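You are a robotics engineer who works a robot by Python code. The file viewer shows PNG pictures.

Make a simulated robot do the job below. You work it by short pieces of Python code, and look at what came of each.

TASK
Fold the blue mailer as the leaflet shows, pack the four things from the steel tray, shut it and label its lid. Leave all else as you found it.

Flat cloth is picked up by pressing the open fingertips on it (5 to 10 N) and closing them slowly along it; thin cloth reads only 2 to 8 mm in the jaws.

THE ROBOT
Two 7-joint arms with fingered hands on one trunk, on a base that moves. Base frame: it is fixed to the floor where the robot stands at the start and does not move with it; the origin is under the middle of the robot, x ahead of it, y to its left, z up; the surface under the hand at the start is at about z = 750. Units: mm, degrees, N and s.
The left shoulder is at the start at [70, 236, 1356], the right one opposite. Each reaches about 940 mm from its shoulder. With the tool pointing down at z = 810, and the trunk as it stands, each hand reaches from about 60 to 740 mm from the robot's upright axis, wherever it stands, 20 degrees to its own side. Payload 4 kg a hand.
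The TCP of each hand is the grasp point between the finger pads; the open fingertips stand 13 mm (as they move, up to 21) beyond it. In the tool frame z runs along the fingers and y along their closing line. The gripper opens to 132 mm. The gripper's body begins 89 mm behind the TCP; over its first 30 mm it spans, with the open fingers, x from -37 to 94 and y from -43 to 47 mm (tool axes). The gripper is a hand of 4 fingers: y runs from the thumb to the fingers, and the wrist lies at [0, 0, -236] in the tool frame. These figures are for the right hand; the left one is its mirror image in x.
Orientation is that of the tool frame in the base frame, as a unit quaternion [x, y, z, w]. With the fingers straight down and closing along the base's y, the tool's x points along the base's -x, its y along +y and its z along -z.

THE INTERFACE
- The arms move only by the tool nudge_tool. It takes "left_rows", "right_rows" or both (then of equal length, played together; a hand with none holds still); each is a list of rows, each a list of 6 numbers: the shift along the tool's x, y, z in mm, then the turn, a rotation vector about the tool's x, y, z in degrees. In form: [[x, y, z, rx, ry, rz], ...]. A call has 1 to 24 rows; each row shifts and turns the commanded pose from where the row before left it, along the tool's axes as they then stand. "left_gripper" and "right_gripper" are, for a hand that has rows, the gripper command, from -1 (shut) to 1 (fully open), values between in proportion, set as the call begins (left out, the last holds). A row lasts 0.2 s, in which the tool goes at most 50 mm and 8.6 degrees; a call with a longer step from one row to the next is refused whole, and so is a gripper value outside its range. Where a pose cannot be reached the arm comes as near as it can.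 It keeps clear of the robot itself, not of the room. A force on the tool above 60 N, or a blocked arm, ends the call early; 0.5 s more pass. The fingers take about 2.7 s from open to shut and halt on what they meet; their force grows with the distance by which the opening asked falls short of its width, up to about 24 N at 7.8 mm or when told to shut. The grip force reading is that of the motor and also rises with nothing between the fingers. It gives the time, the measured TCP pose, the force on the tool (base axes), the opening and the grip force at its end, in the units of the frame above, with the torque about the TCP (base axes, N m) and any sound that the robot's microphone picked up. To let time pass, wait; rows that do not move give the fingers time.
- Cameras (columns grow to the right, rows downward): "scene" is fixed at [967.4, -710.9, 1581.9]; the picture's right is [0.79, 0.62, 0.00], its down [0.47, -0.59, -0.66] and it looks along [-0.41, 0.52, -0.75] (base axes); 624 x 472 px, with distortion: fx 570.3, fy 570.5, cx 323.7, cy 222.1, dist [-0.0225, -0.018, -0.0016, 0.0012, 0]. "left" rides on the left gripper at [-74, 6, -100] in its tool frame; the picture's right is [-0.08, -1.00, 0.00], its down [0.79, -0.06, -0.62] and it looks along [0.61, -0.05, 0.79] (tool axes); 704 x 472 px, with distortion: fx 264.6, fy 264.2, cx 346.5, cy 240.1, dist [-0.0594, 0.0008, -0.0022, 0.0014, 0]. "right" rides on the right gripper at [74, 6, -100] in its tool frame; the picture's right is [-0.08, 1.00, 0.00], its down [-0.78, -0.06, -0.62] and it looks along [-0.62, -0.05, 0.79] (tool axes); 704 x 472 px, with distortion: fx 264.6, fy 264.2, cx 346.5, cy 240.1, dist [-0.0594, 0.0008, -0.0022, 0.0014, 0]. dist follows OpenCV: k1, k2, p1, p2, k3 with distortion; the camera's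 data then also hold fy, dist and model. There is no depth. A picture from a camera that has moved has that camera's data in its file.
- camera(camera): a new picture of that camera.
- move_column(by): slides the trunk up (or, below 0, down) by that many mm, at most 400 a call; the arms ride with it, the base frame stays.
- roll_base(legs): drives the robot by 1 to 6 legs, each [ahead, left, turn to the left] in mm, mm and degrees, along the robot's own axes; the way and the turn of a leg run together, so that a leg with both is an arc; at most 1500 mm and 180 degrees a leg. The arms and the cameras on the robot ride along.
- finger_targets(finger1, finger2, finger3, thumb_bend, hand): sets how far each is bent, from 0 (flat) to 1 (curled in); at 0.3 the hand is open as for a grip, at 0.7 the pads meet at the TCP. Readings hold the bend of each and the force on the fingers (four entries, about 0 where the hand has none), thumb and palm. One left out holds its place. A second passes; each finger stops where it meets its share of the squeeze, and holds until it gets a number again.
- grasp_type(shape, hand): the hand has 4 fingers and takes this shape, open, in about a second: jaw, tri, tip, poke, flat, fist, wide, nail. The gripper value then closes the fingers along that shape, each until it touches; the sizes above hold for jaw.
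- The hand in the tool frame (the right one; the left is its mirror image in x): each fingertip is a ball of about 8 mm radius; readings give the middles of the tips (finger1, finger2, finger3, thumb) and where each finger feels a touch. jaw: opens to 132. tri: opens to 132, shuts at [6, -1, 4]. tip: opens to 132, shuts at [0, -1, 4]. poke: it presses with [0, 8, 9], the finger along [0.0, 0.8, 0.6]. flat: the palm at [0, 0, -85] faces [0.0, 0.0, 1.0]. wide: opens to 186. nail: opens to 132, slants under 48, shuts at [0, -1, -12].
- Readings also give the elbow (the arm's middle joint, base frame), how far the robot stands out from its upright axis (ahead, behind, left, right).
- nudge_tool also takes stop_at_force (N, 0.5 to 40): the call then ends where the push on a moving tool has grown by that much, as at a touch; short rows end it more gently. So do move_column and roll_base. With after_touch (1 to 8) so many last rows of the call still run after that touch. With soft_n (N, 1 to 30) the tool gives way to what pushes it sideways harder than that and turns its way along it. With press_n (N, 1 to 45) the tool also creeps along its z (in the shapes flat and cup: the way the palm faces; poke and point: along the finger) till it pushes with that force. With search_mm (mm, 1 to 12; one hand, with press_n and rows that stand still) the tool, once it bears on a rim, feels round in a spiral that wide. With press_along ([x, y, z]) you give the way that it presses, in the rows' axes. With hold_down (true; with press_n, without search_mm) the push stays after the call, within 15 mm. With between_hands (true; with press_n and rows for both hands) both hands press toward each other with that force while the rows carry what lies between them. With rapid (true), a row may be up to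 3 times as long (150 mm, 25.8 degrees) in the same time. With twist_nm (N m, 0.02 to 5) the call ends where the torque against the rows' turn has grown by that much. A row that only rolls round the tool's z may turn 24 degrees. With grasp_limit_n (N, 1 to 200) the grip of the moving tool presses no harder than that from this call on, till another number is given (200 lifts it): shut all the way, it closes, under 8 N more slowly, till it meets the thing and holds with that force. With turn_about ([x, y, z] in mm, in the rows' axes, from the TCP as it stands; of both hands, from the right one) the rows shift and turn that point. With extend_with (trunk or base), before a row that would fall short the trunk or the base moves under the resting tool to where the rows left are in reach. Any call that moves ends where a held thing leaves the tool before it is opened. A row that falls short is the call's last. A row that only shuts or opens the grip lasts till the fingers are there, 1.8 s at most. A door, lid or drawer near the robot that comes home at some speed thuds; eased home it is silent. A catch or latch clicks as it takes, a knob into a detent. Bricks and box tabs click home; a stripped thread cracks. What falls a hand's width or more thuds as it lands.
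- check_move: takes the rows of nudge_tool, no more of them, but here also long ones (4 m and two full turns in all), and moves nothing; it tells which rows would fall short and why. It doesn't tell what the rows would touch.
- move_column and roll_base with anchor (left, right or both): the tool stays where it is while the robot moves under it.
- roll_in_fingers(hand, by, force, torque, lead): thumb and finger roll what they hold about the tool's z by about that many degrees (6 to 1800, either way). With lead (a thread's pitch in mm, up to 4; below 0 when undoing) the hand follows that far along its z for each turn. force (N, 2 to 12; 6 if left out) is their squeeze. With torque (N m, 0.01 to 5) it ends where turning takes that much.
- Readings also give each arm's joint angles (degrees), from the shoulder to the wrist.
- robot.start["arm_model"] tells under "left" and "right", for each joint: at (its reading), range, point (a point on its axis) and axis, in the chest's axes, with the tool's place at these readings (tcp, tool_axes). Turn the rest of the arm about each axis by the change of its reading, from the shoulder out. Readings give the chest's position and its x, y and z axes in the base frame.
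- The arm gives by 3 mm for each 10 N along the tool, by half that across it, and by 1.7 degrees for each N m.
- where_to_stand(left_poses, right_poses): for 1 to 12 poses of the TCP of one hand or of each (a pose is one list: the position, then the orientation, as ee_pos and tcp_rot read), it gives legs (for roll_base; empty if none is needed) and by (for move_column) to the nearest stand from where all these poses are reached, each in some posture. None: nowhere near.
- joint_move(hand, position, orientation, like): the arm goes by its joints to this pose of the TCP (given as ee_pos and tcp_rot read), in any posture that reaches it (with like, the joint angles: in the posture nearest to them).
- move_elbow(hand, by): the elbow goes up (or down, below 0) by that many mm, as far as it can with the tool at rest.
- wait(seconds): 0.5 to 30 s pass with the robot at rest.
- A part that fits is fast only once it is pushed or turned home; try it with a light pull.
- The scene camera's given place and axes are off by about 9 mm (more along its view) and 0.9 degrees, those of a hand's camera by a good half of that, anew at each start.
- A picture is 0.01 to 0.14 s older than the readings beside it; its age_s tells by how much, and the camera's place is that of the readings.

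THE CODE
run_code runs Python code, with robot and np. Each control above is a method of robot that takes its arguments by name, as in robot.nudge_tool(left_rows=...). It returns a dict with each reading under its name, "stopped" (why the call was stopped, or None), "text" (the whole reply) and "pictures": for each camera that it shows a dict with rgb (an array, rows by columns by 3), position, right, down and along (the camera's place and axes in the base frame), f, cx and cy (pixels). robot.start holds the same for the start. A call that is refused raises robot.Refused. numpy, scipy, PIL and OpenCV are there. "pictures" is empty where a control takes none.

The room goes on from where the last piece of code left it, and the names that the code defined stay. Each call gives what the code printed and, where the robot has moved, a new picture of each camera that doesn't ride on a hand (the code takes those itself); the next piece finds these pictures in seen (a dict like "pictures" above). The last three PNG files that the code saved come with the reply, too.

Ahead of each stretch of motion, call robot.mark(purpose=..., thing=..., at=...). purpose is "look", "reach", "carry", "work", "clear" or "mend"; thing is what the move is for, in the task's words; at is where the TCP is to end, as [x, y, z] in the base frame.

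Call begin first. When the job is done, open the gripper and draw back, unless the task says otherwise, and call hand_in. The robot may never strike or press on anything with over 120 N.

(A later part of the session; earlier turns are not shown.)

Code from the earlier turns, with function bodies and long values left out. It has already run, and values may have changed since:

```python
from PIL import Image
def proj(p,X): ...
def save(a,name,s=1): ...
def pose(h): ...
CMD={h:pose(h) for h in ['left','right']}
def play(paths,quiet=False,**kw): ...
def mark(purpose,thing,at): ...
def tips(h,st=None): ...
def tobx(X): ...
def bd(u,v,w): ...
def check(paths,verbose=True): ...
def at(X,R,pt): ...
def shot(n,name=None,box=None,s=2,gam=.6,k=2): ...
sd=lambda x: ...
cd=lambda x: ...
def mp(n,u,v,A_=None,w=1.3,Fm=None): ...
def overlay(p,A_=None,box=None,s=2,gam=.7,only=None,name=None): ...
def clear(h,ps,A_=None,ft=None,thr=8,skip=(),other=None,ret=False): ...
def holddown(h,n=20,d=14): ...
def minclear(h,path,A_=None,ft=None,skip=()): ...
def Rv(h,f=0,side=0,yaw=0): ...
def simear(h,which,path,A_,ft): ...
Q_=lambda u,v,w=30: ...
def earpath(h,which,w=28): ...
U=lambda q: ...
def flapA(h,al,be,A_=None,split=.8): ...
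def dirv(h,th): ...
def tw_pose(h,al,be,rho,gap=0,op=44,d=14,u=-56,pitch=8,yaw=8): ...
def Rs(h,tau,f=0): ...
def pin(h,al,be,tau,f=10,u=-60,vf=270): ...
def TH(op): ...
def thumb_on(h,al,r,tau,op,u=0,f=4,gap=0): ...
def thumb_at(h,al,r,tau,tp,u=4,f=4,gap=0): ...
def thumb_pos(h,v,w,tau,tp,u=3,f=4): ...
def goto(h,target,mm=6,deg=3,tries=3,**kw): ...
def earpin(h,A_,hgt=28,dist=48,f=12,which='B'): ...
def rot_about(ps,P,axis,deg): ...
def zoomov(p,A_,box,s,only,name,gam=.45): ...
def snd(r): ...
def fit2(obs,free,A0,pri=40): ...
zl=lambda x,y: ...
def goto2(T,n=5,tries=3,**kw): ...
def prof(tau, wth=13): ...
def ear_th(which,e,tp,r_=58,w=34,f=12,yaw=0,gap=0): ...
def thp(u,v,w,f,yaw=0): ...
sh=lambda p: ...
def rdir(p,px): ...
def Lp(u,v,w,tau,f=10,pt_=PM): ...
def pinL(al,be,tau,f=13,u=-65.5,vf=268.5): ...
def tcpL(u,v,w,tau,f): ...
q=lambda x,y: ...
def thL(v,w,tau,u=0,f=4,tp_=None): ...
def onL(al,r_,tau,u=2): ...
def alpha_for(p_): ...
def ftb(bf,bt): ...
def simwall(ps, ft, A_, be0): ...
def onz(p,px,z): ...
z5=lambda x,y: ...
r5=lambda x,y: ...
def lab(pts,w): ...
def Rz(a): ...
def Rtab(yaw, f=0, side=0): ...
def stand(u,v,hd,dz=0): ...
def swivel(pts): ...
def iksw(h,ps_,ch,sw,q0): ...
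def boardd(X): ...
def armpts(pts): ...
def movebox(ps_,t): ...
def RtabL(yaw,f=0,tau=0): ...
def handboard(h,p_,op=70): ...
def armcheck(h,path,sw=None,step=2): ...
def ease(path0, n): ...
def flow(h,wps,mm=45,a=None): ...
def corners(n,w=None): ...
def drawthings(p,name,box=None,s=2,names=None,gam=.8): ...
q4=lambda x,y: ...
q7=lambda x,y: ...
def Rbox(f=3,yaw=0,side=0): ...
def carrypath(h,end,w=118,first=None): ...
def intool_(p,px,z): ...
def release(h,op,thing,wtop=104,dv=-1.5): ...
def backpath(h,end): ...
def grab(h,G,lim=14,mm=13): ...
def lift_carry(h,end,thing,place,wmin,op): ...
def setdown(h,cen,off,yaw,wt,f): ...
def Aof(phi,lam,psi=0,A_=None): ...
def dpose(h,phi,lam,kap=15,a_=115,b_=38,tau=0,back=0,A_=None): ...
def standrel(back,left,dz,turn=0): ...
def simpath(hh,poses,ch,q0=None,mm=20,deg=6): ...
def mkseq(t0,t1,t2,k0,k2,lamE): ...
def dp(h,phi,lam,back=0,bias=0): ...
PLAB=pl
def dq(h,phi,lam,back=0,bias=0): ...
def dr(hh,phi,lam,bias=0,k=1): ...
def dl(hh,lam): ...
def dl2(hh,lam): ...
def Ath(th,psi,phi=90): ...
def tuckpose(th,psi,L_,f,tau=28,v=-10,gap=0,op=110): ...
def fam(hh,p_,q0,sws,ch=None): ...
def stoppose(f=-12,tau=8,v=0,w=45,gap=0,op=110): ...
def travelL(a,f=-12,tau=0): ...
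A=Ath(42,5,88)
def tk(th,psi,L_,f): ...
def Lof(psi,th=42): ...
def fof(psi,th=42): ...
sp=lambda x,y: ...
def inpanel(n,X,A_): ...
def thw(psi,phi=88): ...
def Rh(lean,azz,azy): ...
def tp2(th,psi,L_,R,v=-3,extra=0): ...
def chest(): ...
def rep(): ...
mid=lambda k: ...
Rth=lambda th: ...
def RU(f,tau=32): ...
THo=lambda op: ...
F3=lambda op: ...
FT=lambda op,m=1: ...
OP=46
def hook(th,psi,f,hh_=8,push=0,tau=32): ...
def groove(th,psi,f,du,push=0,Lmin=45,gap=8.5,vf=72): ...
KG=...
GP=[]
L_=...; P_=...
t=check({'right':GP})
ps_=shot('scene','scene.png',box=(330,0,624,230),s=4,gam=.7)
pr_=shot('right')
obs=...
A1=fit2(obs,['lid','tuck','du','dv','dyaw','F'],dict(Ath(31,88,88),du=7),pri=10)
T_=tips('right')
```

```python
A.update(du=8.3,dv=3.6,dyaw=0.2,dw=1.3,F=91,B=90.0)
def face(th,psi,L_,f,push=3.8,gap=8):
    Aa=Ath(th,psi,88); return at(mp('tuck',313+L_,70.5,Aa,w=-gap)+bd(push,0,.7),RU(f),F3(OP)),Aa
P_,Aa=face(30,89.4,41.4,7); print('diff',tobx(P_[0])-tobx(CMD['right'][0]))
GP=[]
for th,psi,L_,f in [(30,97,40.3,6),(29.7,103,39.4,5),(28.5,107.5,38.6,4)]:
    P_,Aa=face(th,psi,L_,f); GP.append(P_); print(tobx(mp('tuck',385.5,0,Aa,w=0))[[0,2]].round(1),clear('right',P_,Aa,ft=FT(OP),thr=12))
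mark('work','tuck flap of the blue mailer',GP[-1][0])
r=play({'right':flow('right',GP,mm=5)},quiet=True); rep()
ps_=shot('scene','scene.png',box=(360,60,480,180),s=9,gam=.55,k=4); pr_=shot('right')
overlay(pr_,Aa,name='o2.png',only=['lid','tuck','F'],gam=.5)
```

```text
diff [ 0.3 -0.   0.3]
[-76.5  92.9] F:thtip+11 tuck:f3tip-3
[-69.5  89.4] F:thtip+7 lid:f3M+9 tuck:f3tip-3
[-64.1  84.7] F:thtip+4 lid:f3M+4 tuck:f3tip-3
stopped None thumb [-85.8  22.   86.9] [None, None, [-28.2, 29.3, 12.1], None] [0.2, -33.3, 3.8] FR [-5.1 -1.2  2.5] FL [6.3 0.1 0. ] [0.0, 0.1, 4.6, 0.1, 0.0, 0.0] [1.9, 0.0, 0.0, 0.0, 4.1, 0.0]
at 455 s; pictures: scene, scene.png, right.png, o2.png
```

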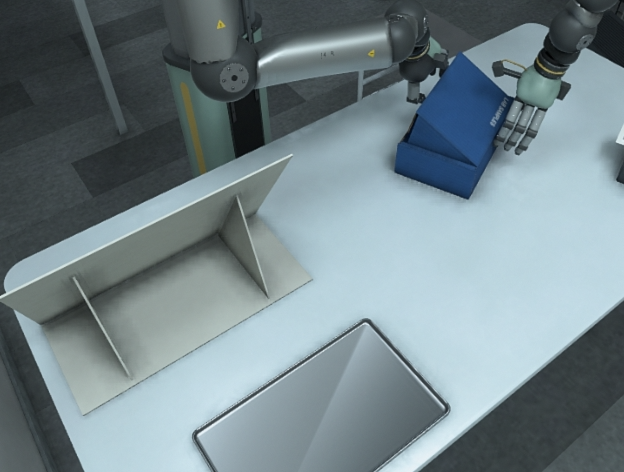

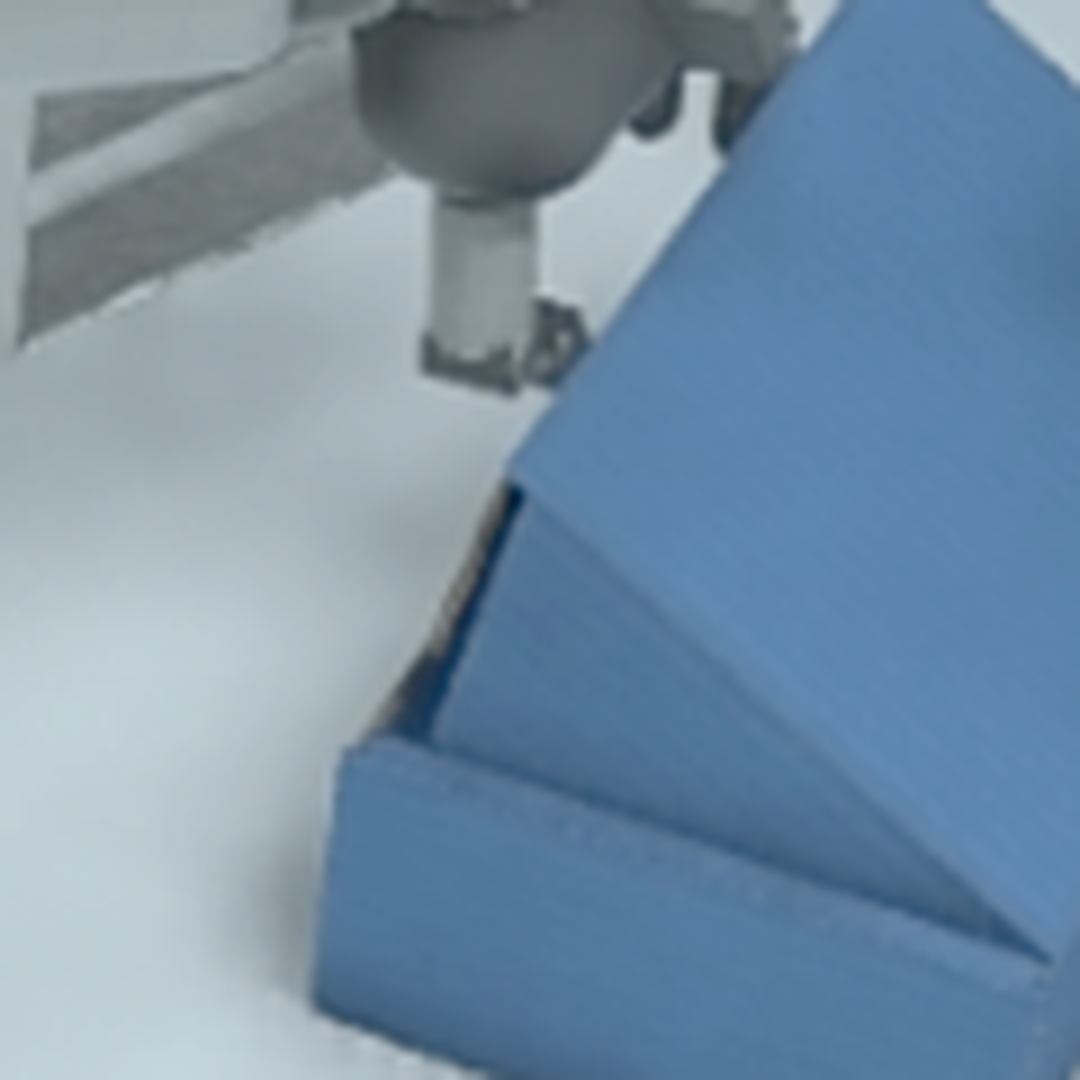

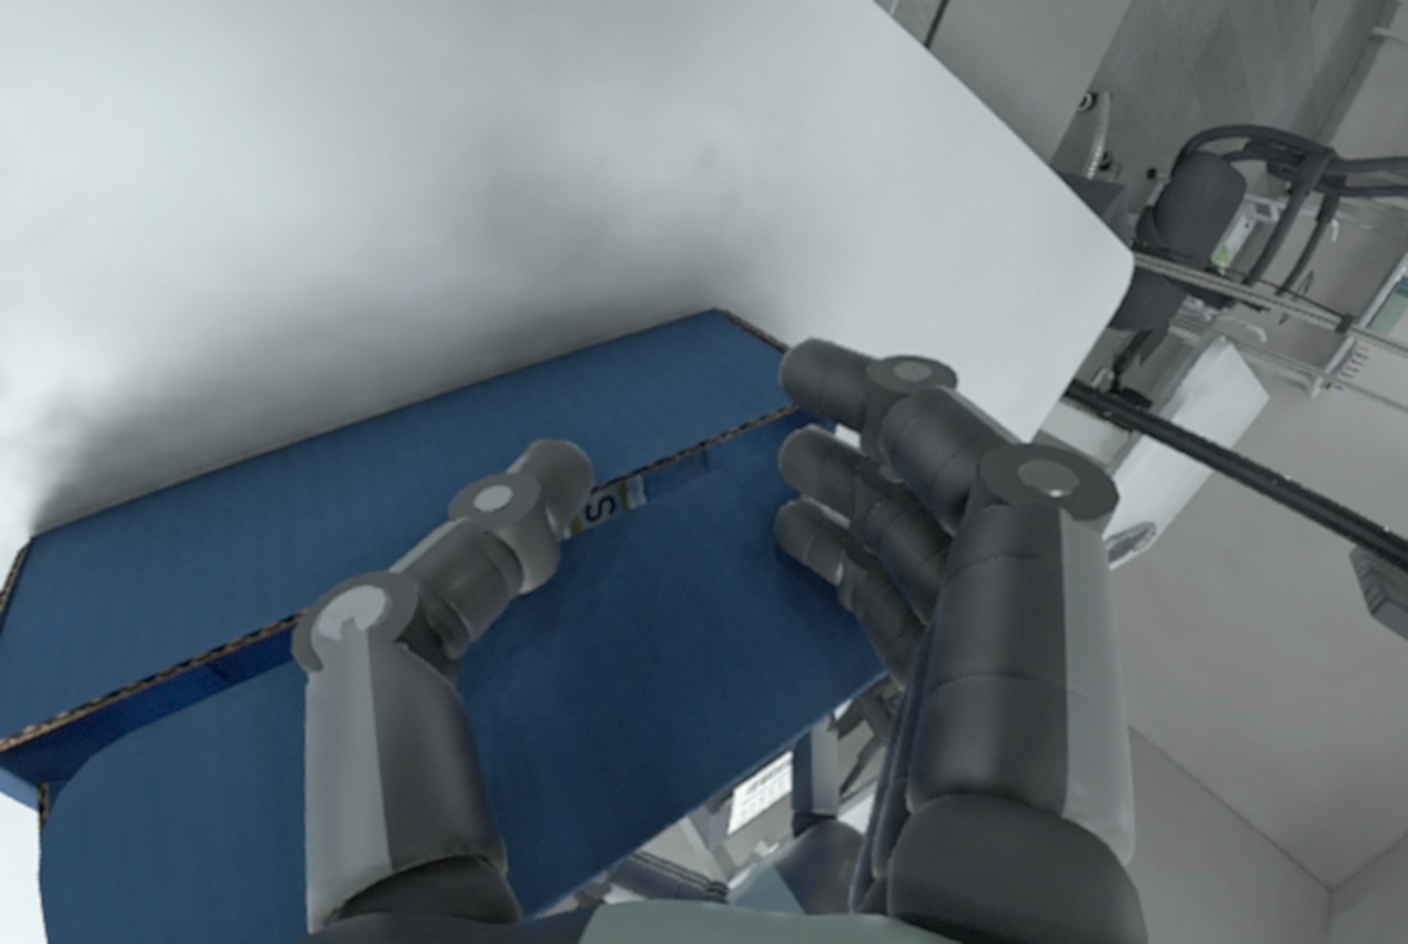

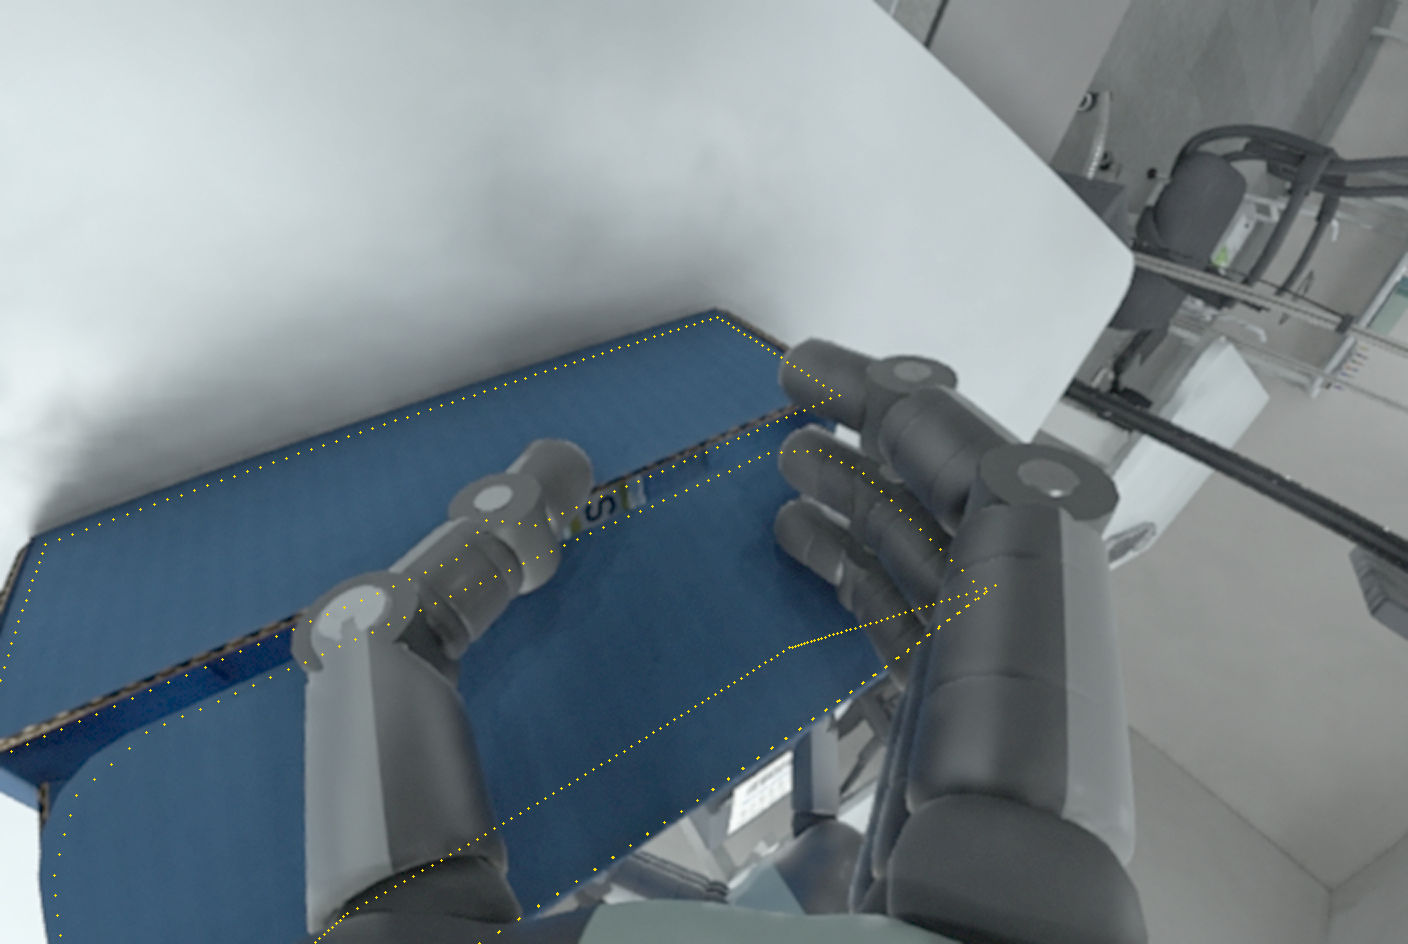

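```python
s9=lambda x,y:(360+(x+.5)/9-.5,60+(y+.5)/9-.5)
for uv in [(313,-115),(313,-110),(363,-110),(378,-104)]:
    print(uv,((np.array(proj(ps_,mp('tuck',*uv,Aa,w=1.3))).ravel()[:2]-[360,60]+.5)*9).round(0))
print('wall',((np.array(proj(ps_,mp('F',-155.6,-123.2,Aa,w=1.3))).ravel()[:2]-[360,60]+.5)*9).round(0),((np.array(proj(ps_,mp('F',-155.6,-60,Aa,w=1.3))).ravel()[:2]-[360,60]+.5)*9).round(0))
zoomov(ps_,Aa,(385,100,440,160),18,['tuck','F'],'o1.png',gam=.55)
save(np.clip((ps_['rgb'][100:160,385:440]/255.)**.55*255,0,255).astype(np.uint8),'o3.png',18)
```

```text
(313, -115) [501. 477.]
(313, -110) [511. 463.]
(363, -110) [443. 634.]
(378, -104) [435. 666.]
wall [360. 750.] [476. 586.]
at 455 s; pictures: o1.png, o3.png
```

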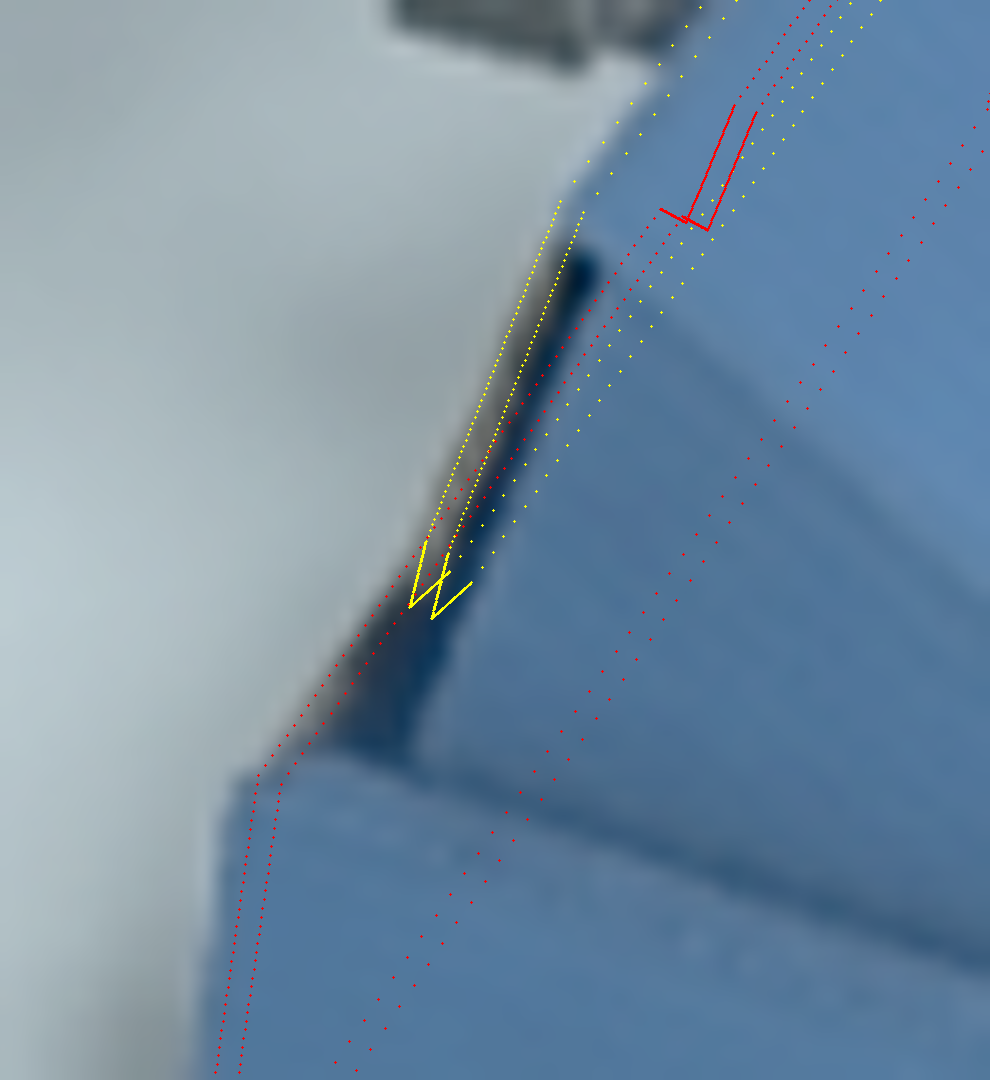

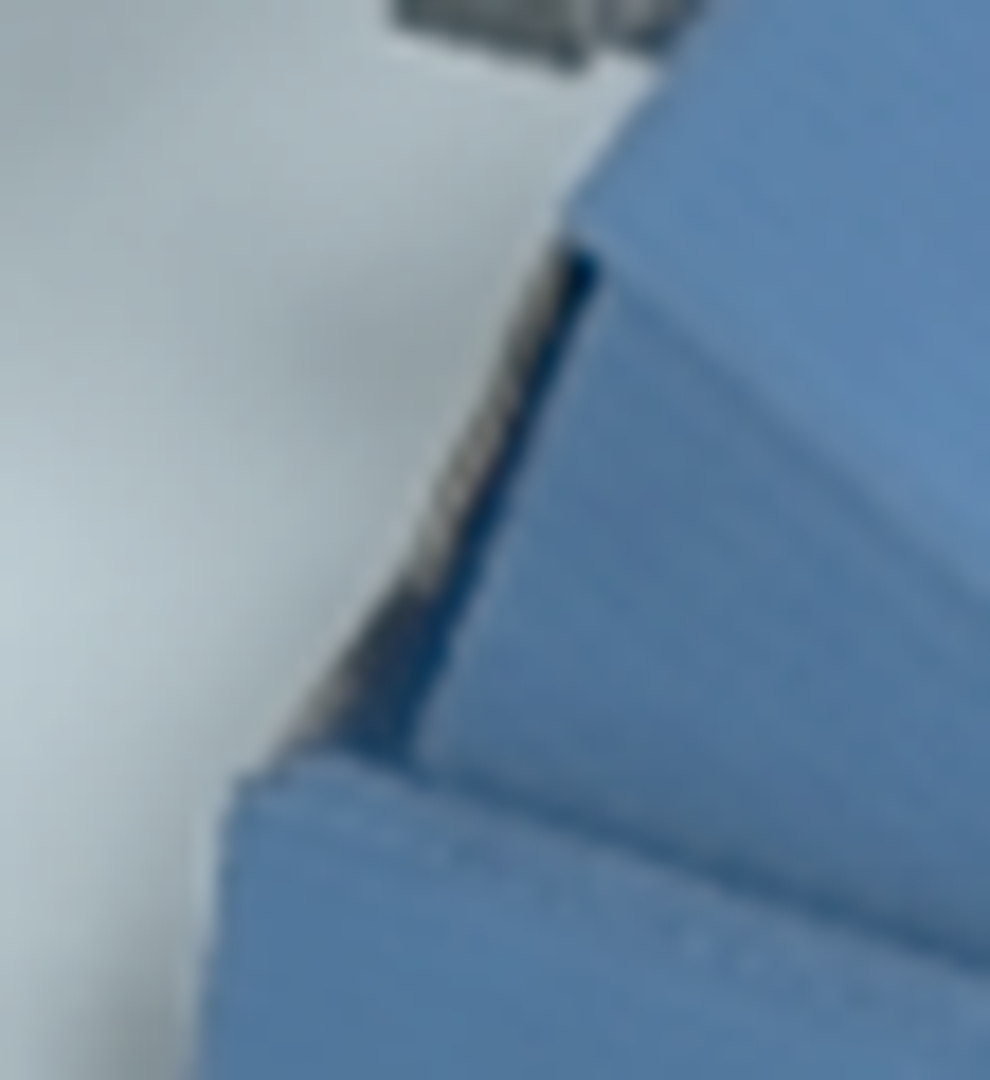

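```python
GP=[]
for th,psi,L_,f in [(26.3,107.6,38.4,4),(22.5,104,38.3,4),(18.5,98.5,38.3,4)]:
    P_,Aa=face(th,psi,L_,f); GP.append(P_); print(tobx(mp('tuck',385.5,0,Aa,w=0))[[0,2]].round(1),tobx(P_[0]+P_[1]@F3(OP)),clear('right',P_,Aa,ft=FT(OP),thr=12))
mark('work','tuck flap of the blue mailer',GP[-1][0])
r=play({'right':flow('right',GP,mm=7)},quiet=True); rep()
ps_=shot('scene','scene.png',box=(330,0,624,230),s=4,gam=.7); pr_=shot('right')
save(np.clip((PLAB['rgb']/255.)**.7*255,0,255).astype(np.uint8),'lab.png',2)
```

```text
[-64.   78.9] [-63.2  73.8 114.5] F:thtip+3 lid:f3M+3 tuck:f3tip-3
[-68.   69.5] [-67.3  73.8 105.2] F:thtip+7 lid:f3M+3 tuck:f3tip-3
[-73.6  59.7] [-72.   73.8  95.4] F:f3tip+8 lid:f3M+4 tuck:f3tip-3
stopped None thumb [-93.   20.8  62.1] [None, None, [-29.3, 30.5, 6.1], None] [0.2, -33.3, 3.8] FR [-1.   0.7  1.1] FL [ 3.3 -0.2  0.2] [0.1, 0.1, 1.7, 0.1, 0.0, 0.0] [1.3, 0.0, 0.1, 0.1, 1.9, 0.0]
at 456 s; pictures: scene, scene.png, right.png, lab.png
```

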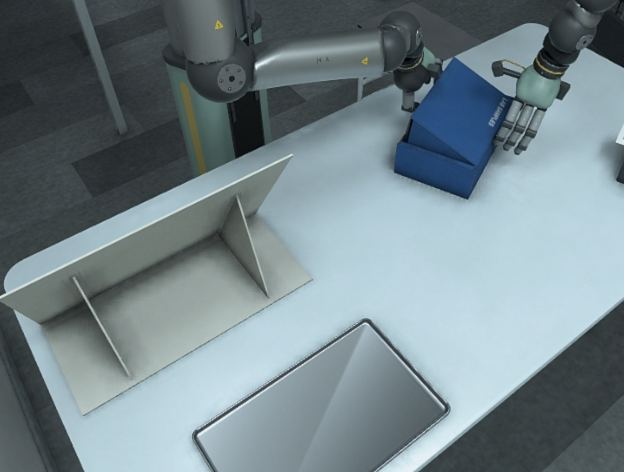

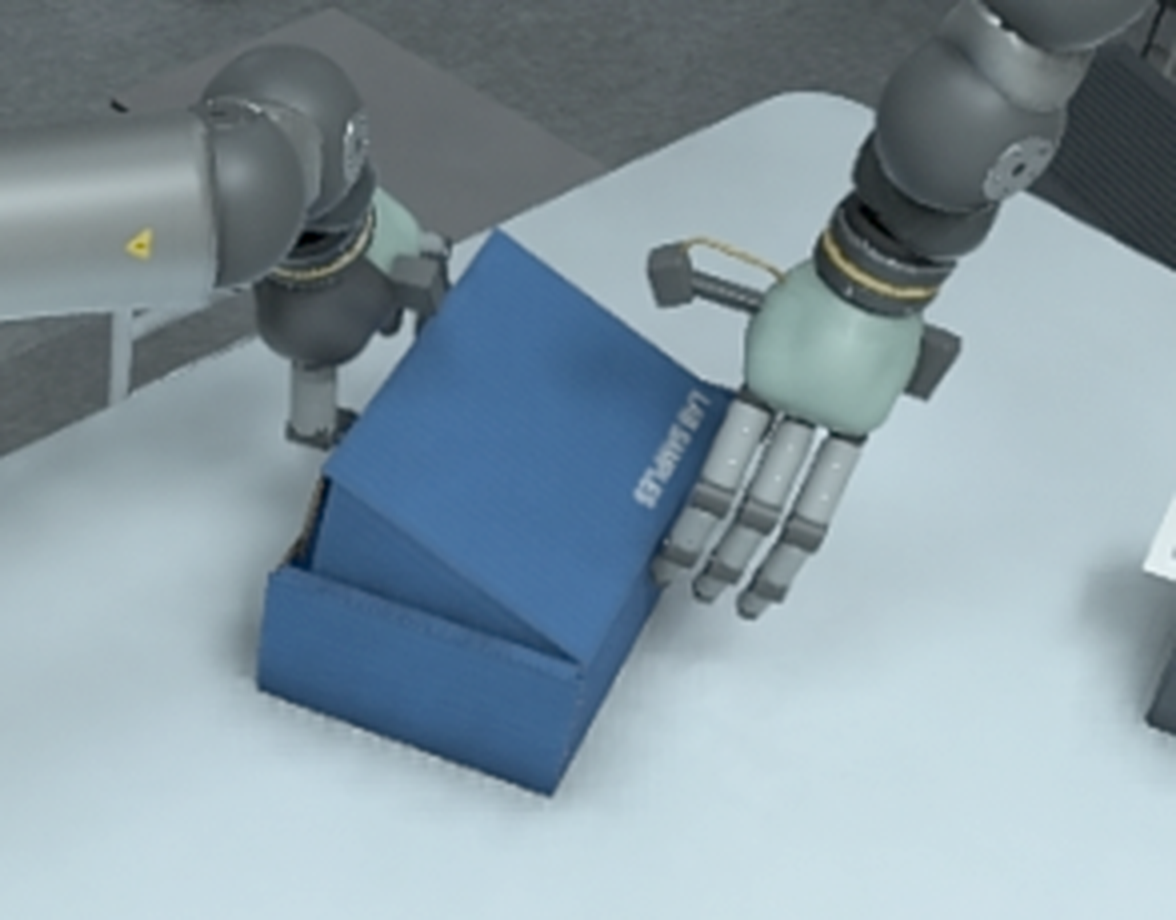

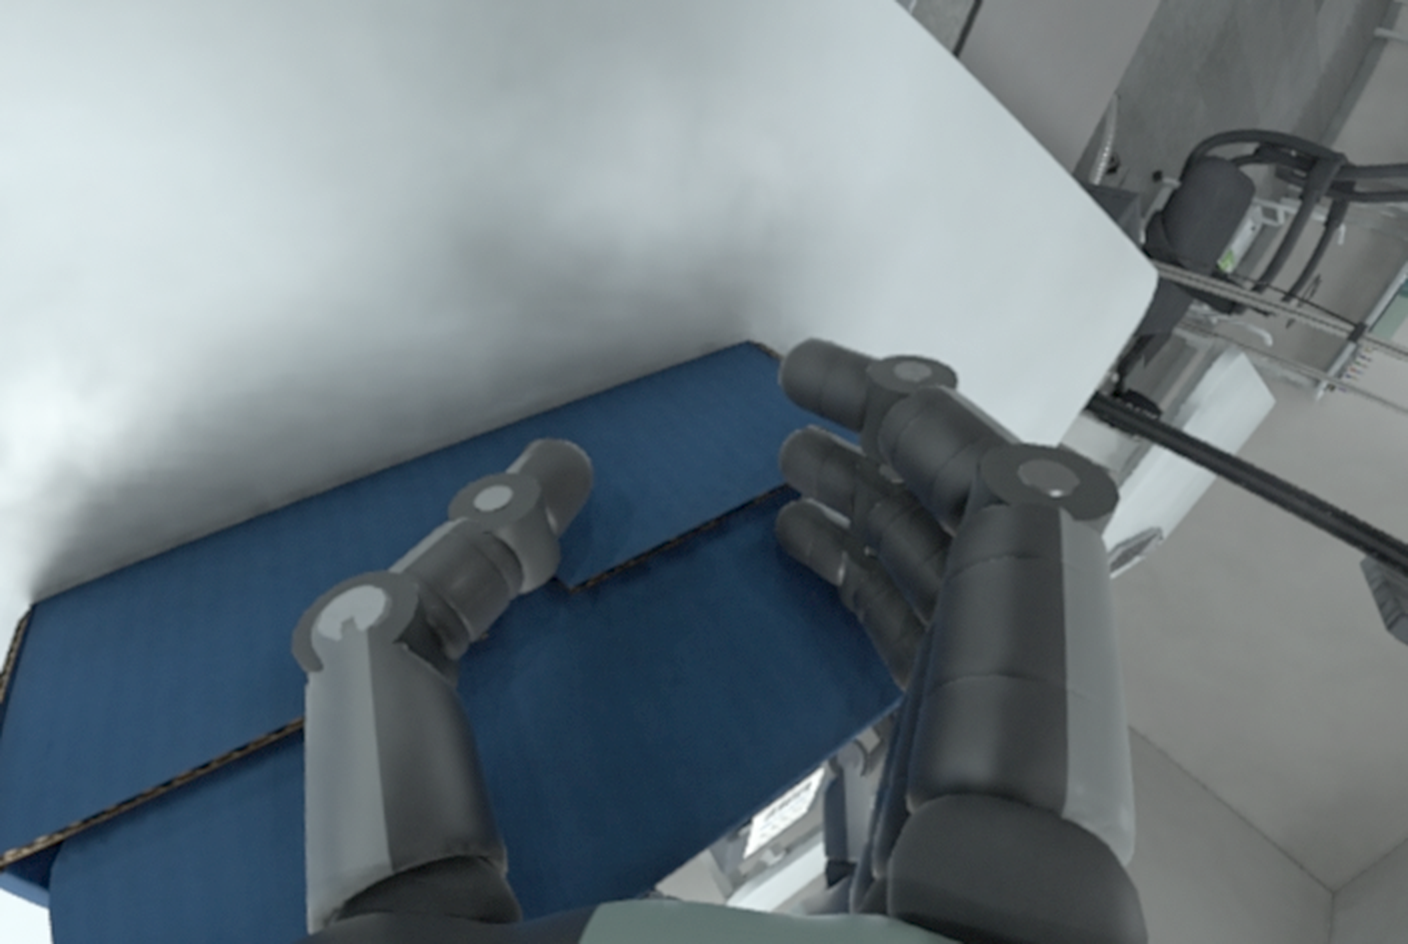

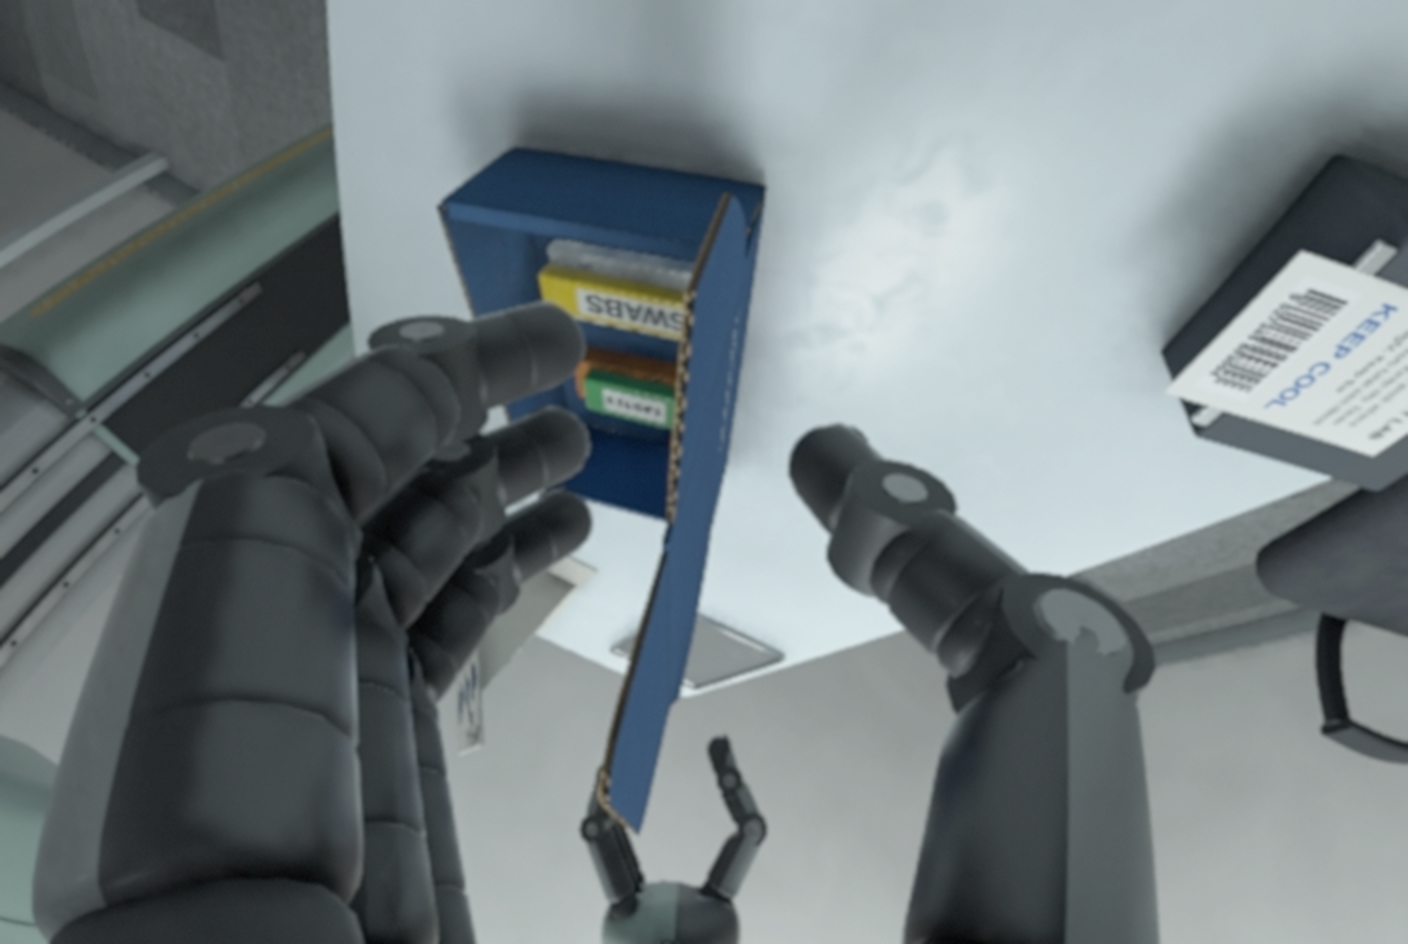

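```python
obs=[(ps_,'lid',313,-115,0,sp(325,471)),(ps_,'lid',158,-115,0,sp(580,664)),(ps_,'base',-80,-129.4,0,sp(258,689)),(ps_,'base',80,-129.4,0,sp(552,797)),(ps_,'lid',313,115,0,sp(498,228)),
     (pr_,'F',-79,-123.2,0,q(34,604),.5),(pr_,'F',-79,123.2,0,q(748,340),.5),(pr_,'F',-155.6,-123.2,1.3,q(-3,862),.3),(pr_,'F',-155.6,11,1.3,q(574,588),.3)]
A1=fit2(obs,['lid','du','dv','dyaw','F'],dict(Ath(23,103,88),du=6),pri=10)
T_=tips('right'); print('theta',90-A1['lid'],'f3 in tuck',inpanel('tuck',T_[2],A1)-[313,0,0])
print('edge',tobx(mp('tuck',385.5,0,A1,w=0)),'wall inner top',tobx(mp('F',-155.6,20,A1,w=2.7)),'crease',tobx(mp('lid',313,0,A1,w=0)))
overlay(pr_,A1,name='o2.png',only=['lid','tuck','F'],gam=.5)
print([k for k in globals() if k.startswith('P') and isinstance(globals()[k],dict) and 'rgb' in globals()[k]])
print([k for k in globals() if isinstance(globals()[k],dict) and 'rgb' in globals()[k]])
import os; print([f for f in os.listdir('.') if f.endswith('.png')])
```

```text
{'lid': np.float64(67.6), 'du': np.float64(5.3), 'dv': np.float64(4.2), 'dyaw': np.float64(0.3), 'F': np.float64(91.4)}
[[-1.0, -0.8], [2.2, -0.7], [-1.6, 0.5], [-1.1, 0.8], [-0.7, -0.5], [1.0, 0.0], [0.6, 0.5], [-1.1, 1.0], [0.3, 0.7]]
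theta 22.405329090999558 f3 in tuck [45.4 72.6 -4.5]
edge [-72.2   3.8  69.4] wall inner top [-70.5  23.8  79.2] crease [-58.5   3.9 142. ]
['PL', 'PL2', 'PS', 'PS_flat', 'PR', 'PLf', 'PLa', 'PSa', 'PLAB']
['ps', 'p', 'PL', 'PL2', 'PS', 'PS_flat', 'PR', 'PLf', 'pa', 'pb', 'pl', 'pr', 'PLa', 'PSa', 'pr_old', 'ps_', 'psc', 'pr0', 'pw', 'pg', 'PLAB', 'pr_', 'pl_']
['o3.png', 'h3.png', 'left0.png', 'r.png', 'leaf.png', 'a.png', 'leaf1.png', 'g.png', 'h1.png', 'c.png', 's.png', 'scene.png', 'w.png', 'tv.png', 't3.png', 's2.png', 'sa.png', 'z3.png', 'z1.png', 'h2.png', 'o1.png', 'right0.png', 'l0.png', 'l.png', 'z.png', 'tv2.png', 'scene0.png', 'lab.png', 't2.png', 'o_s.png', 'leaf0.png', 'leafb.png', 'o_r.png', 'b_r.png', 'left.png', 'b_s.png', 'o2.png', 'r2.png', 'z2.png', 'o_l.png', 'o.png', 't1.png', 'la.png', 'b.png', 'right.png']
at 456 s; pictures: o2.png
```

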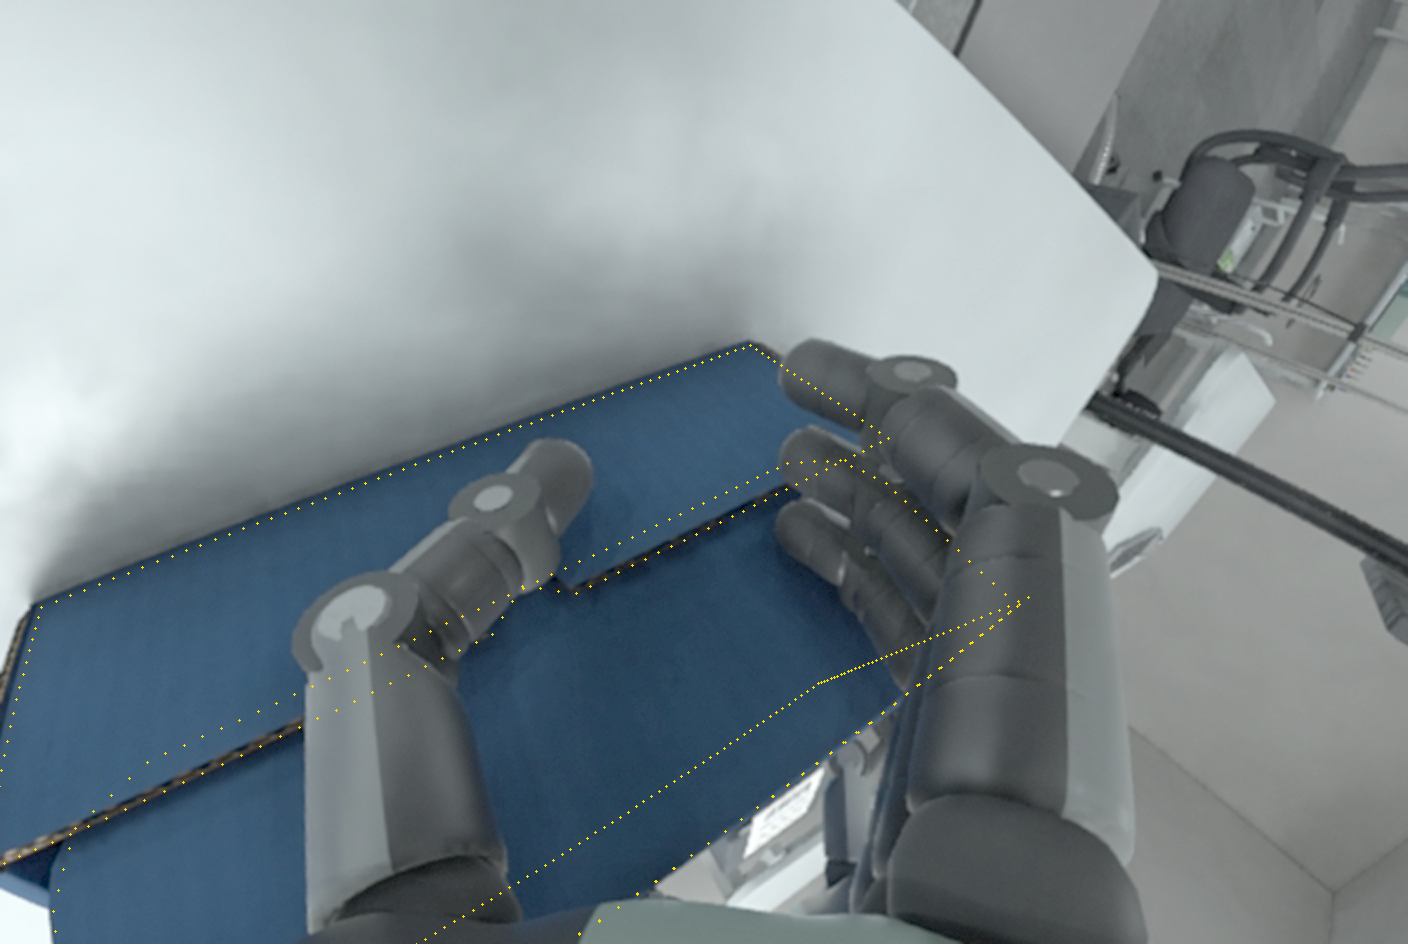

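```python
for f in ['leaf.png','leaf1.png','leafb.png']:
    im=Image.open(f); print(f,im.size); im.save('v_'+f)
```

```text
leaf.png (1408, 944)
leaf1.png (1440, 1050)
leafb.png (1408, 944)
at 456 s; pictures: v_leaf.png, v_leaf1.png, v_leafb.png
```

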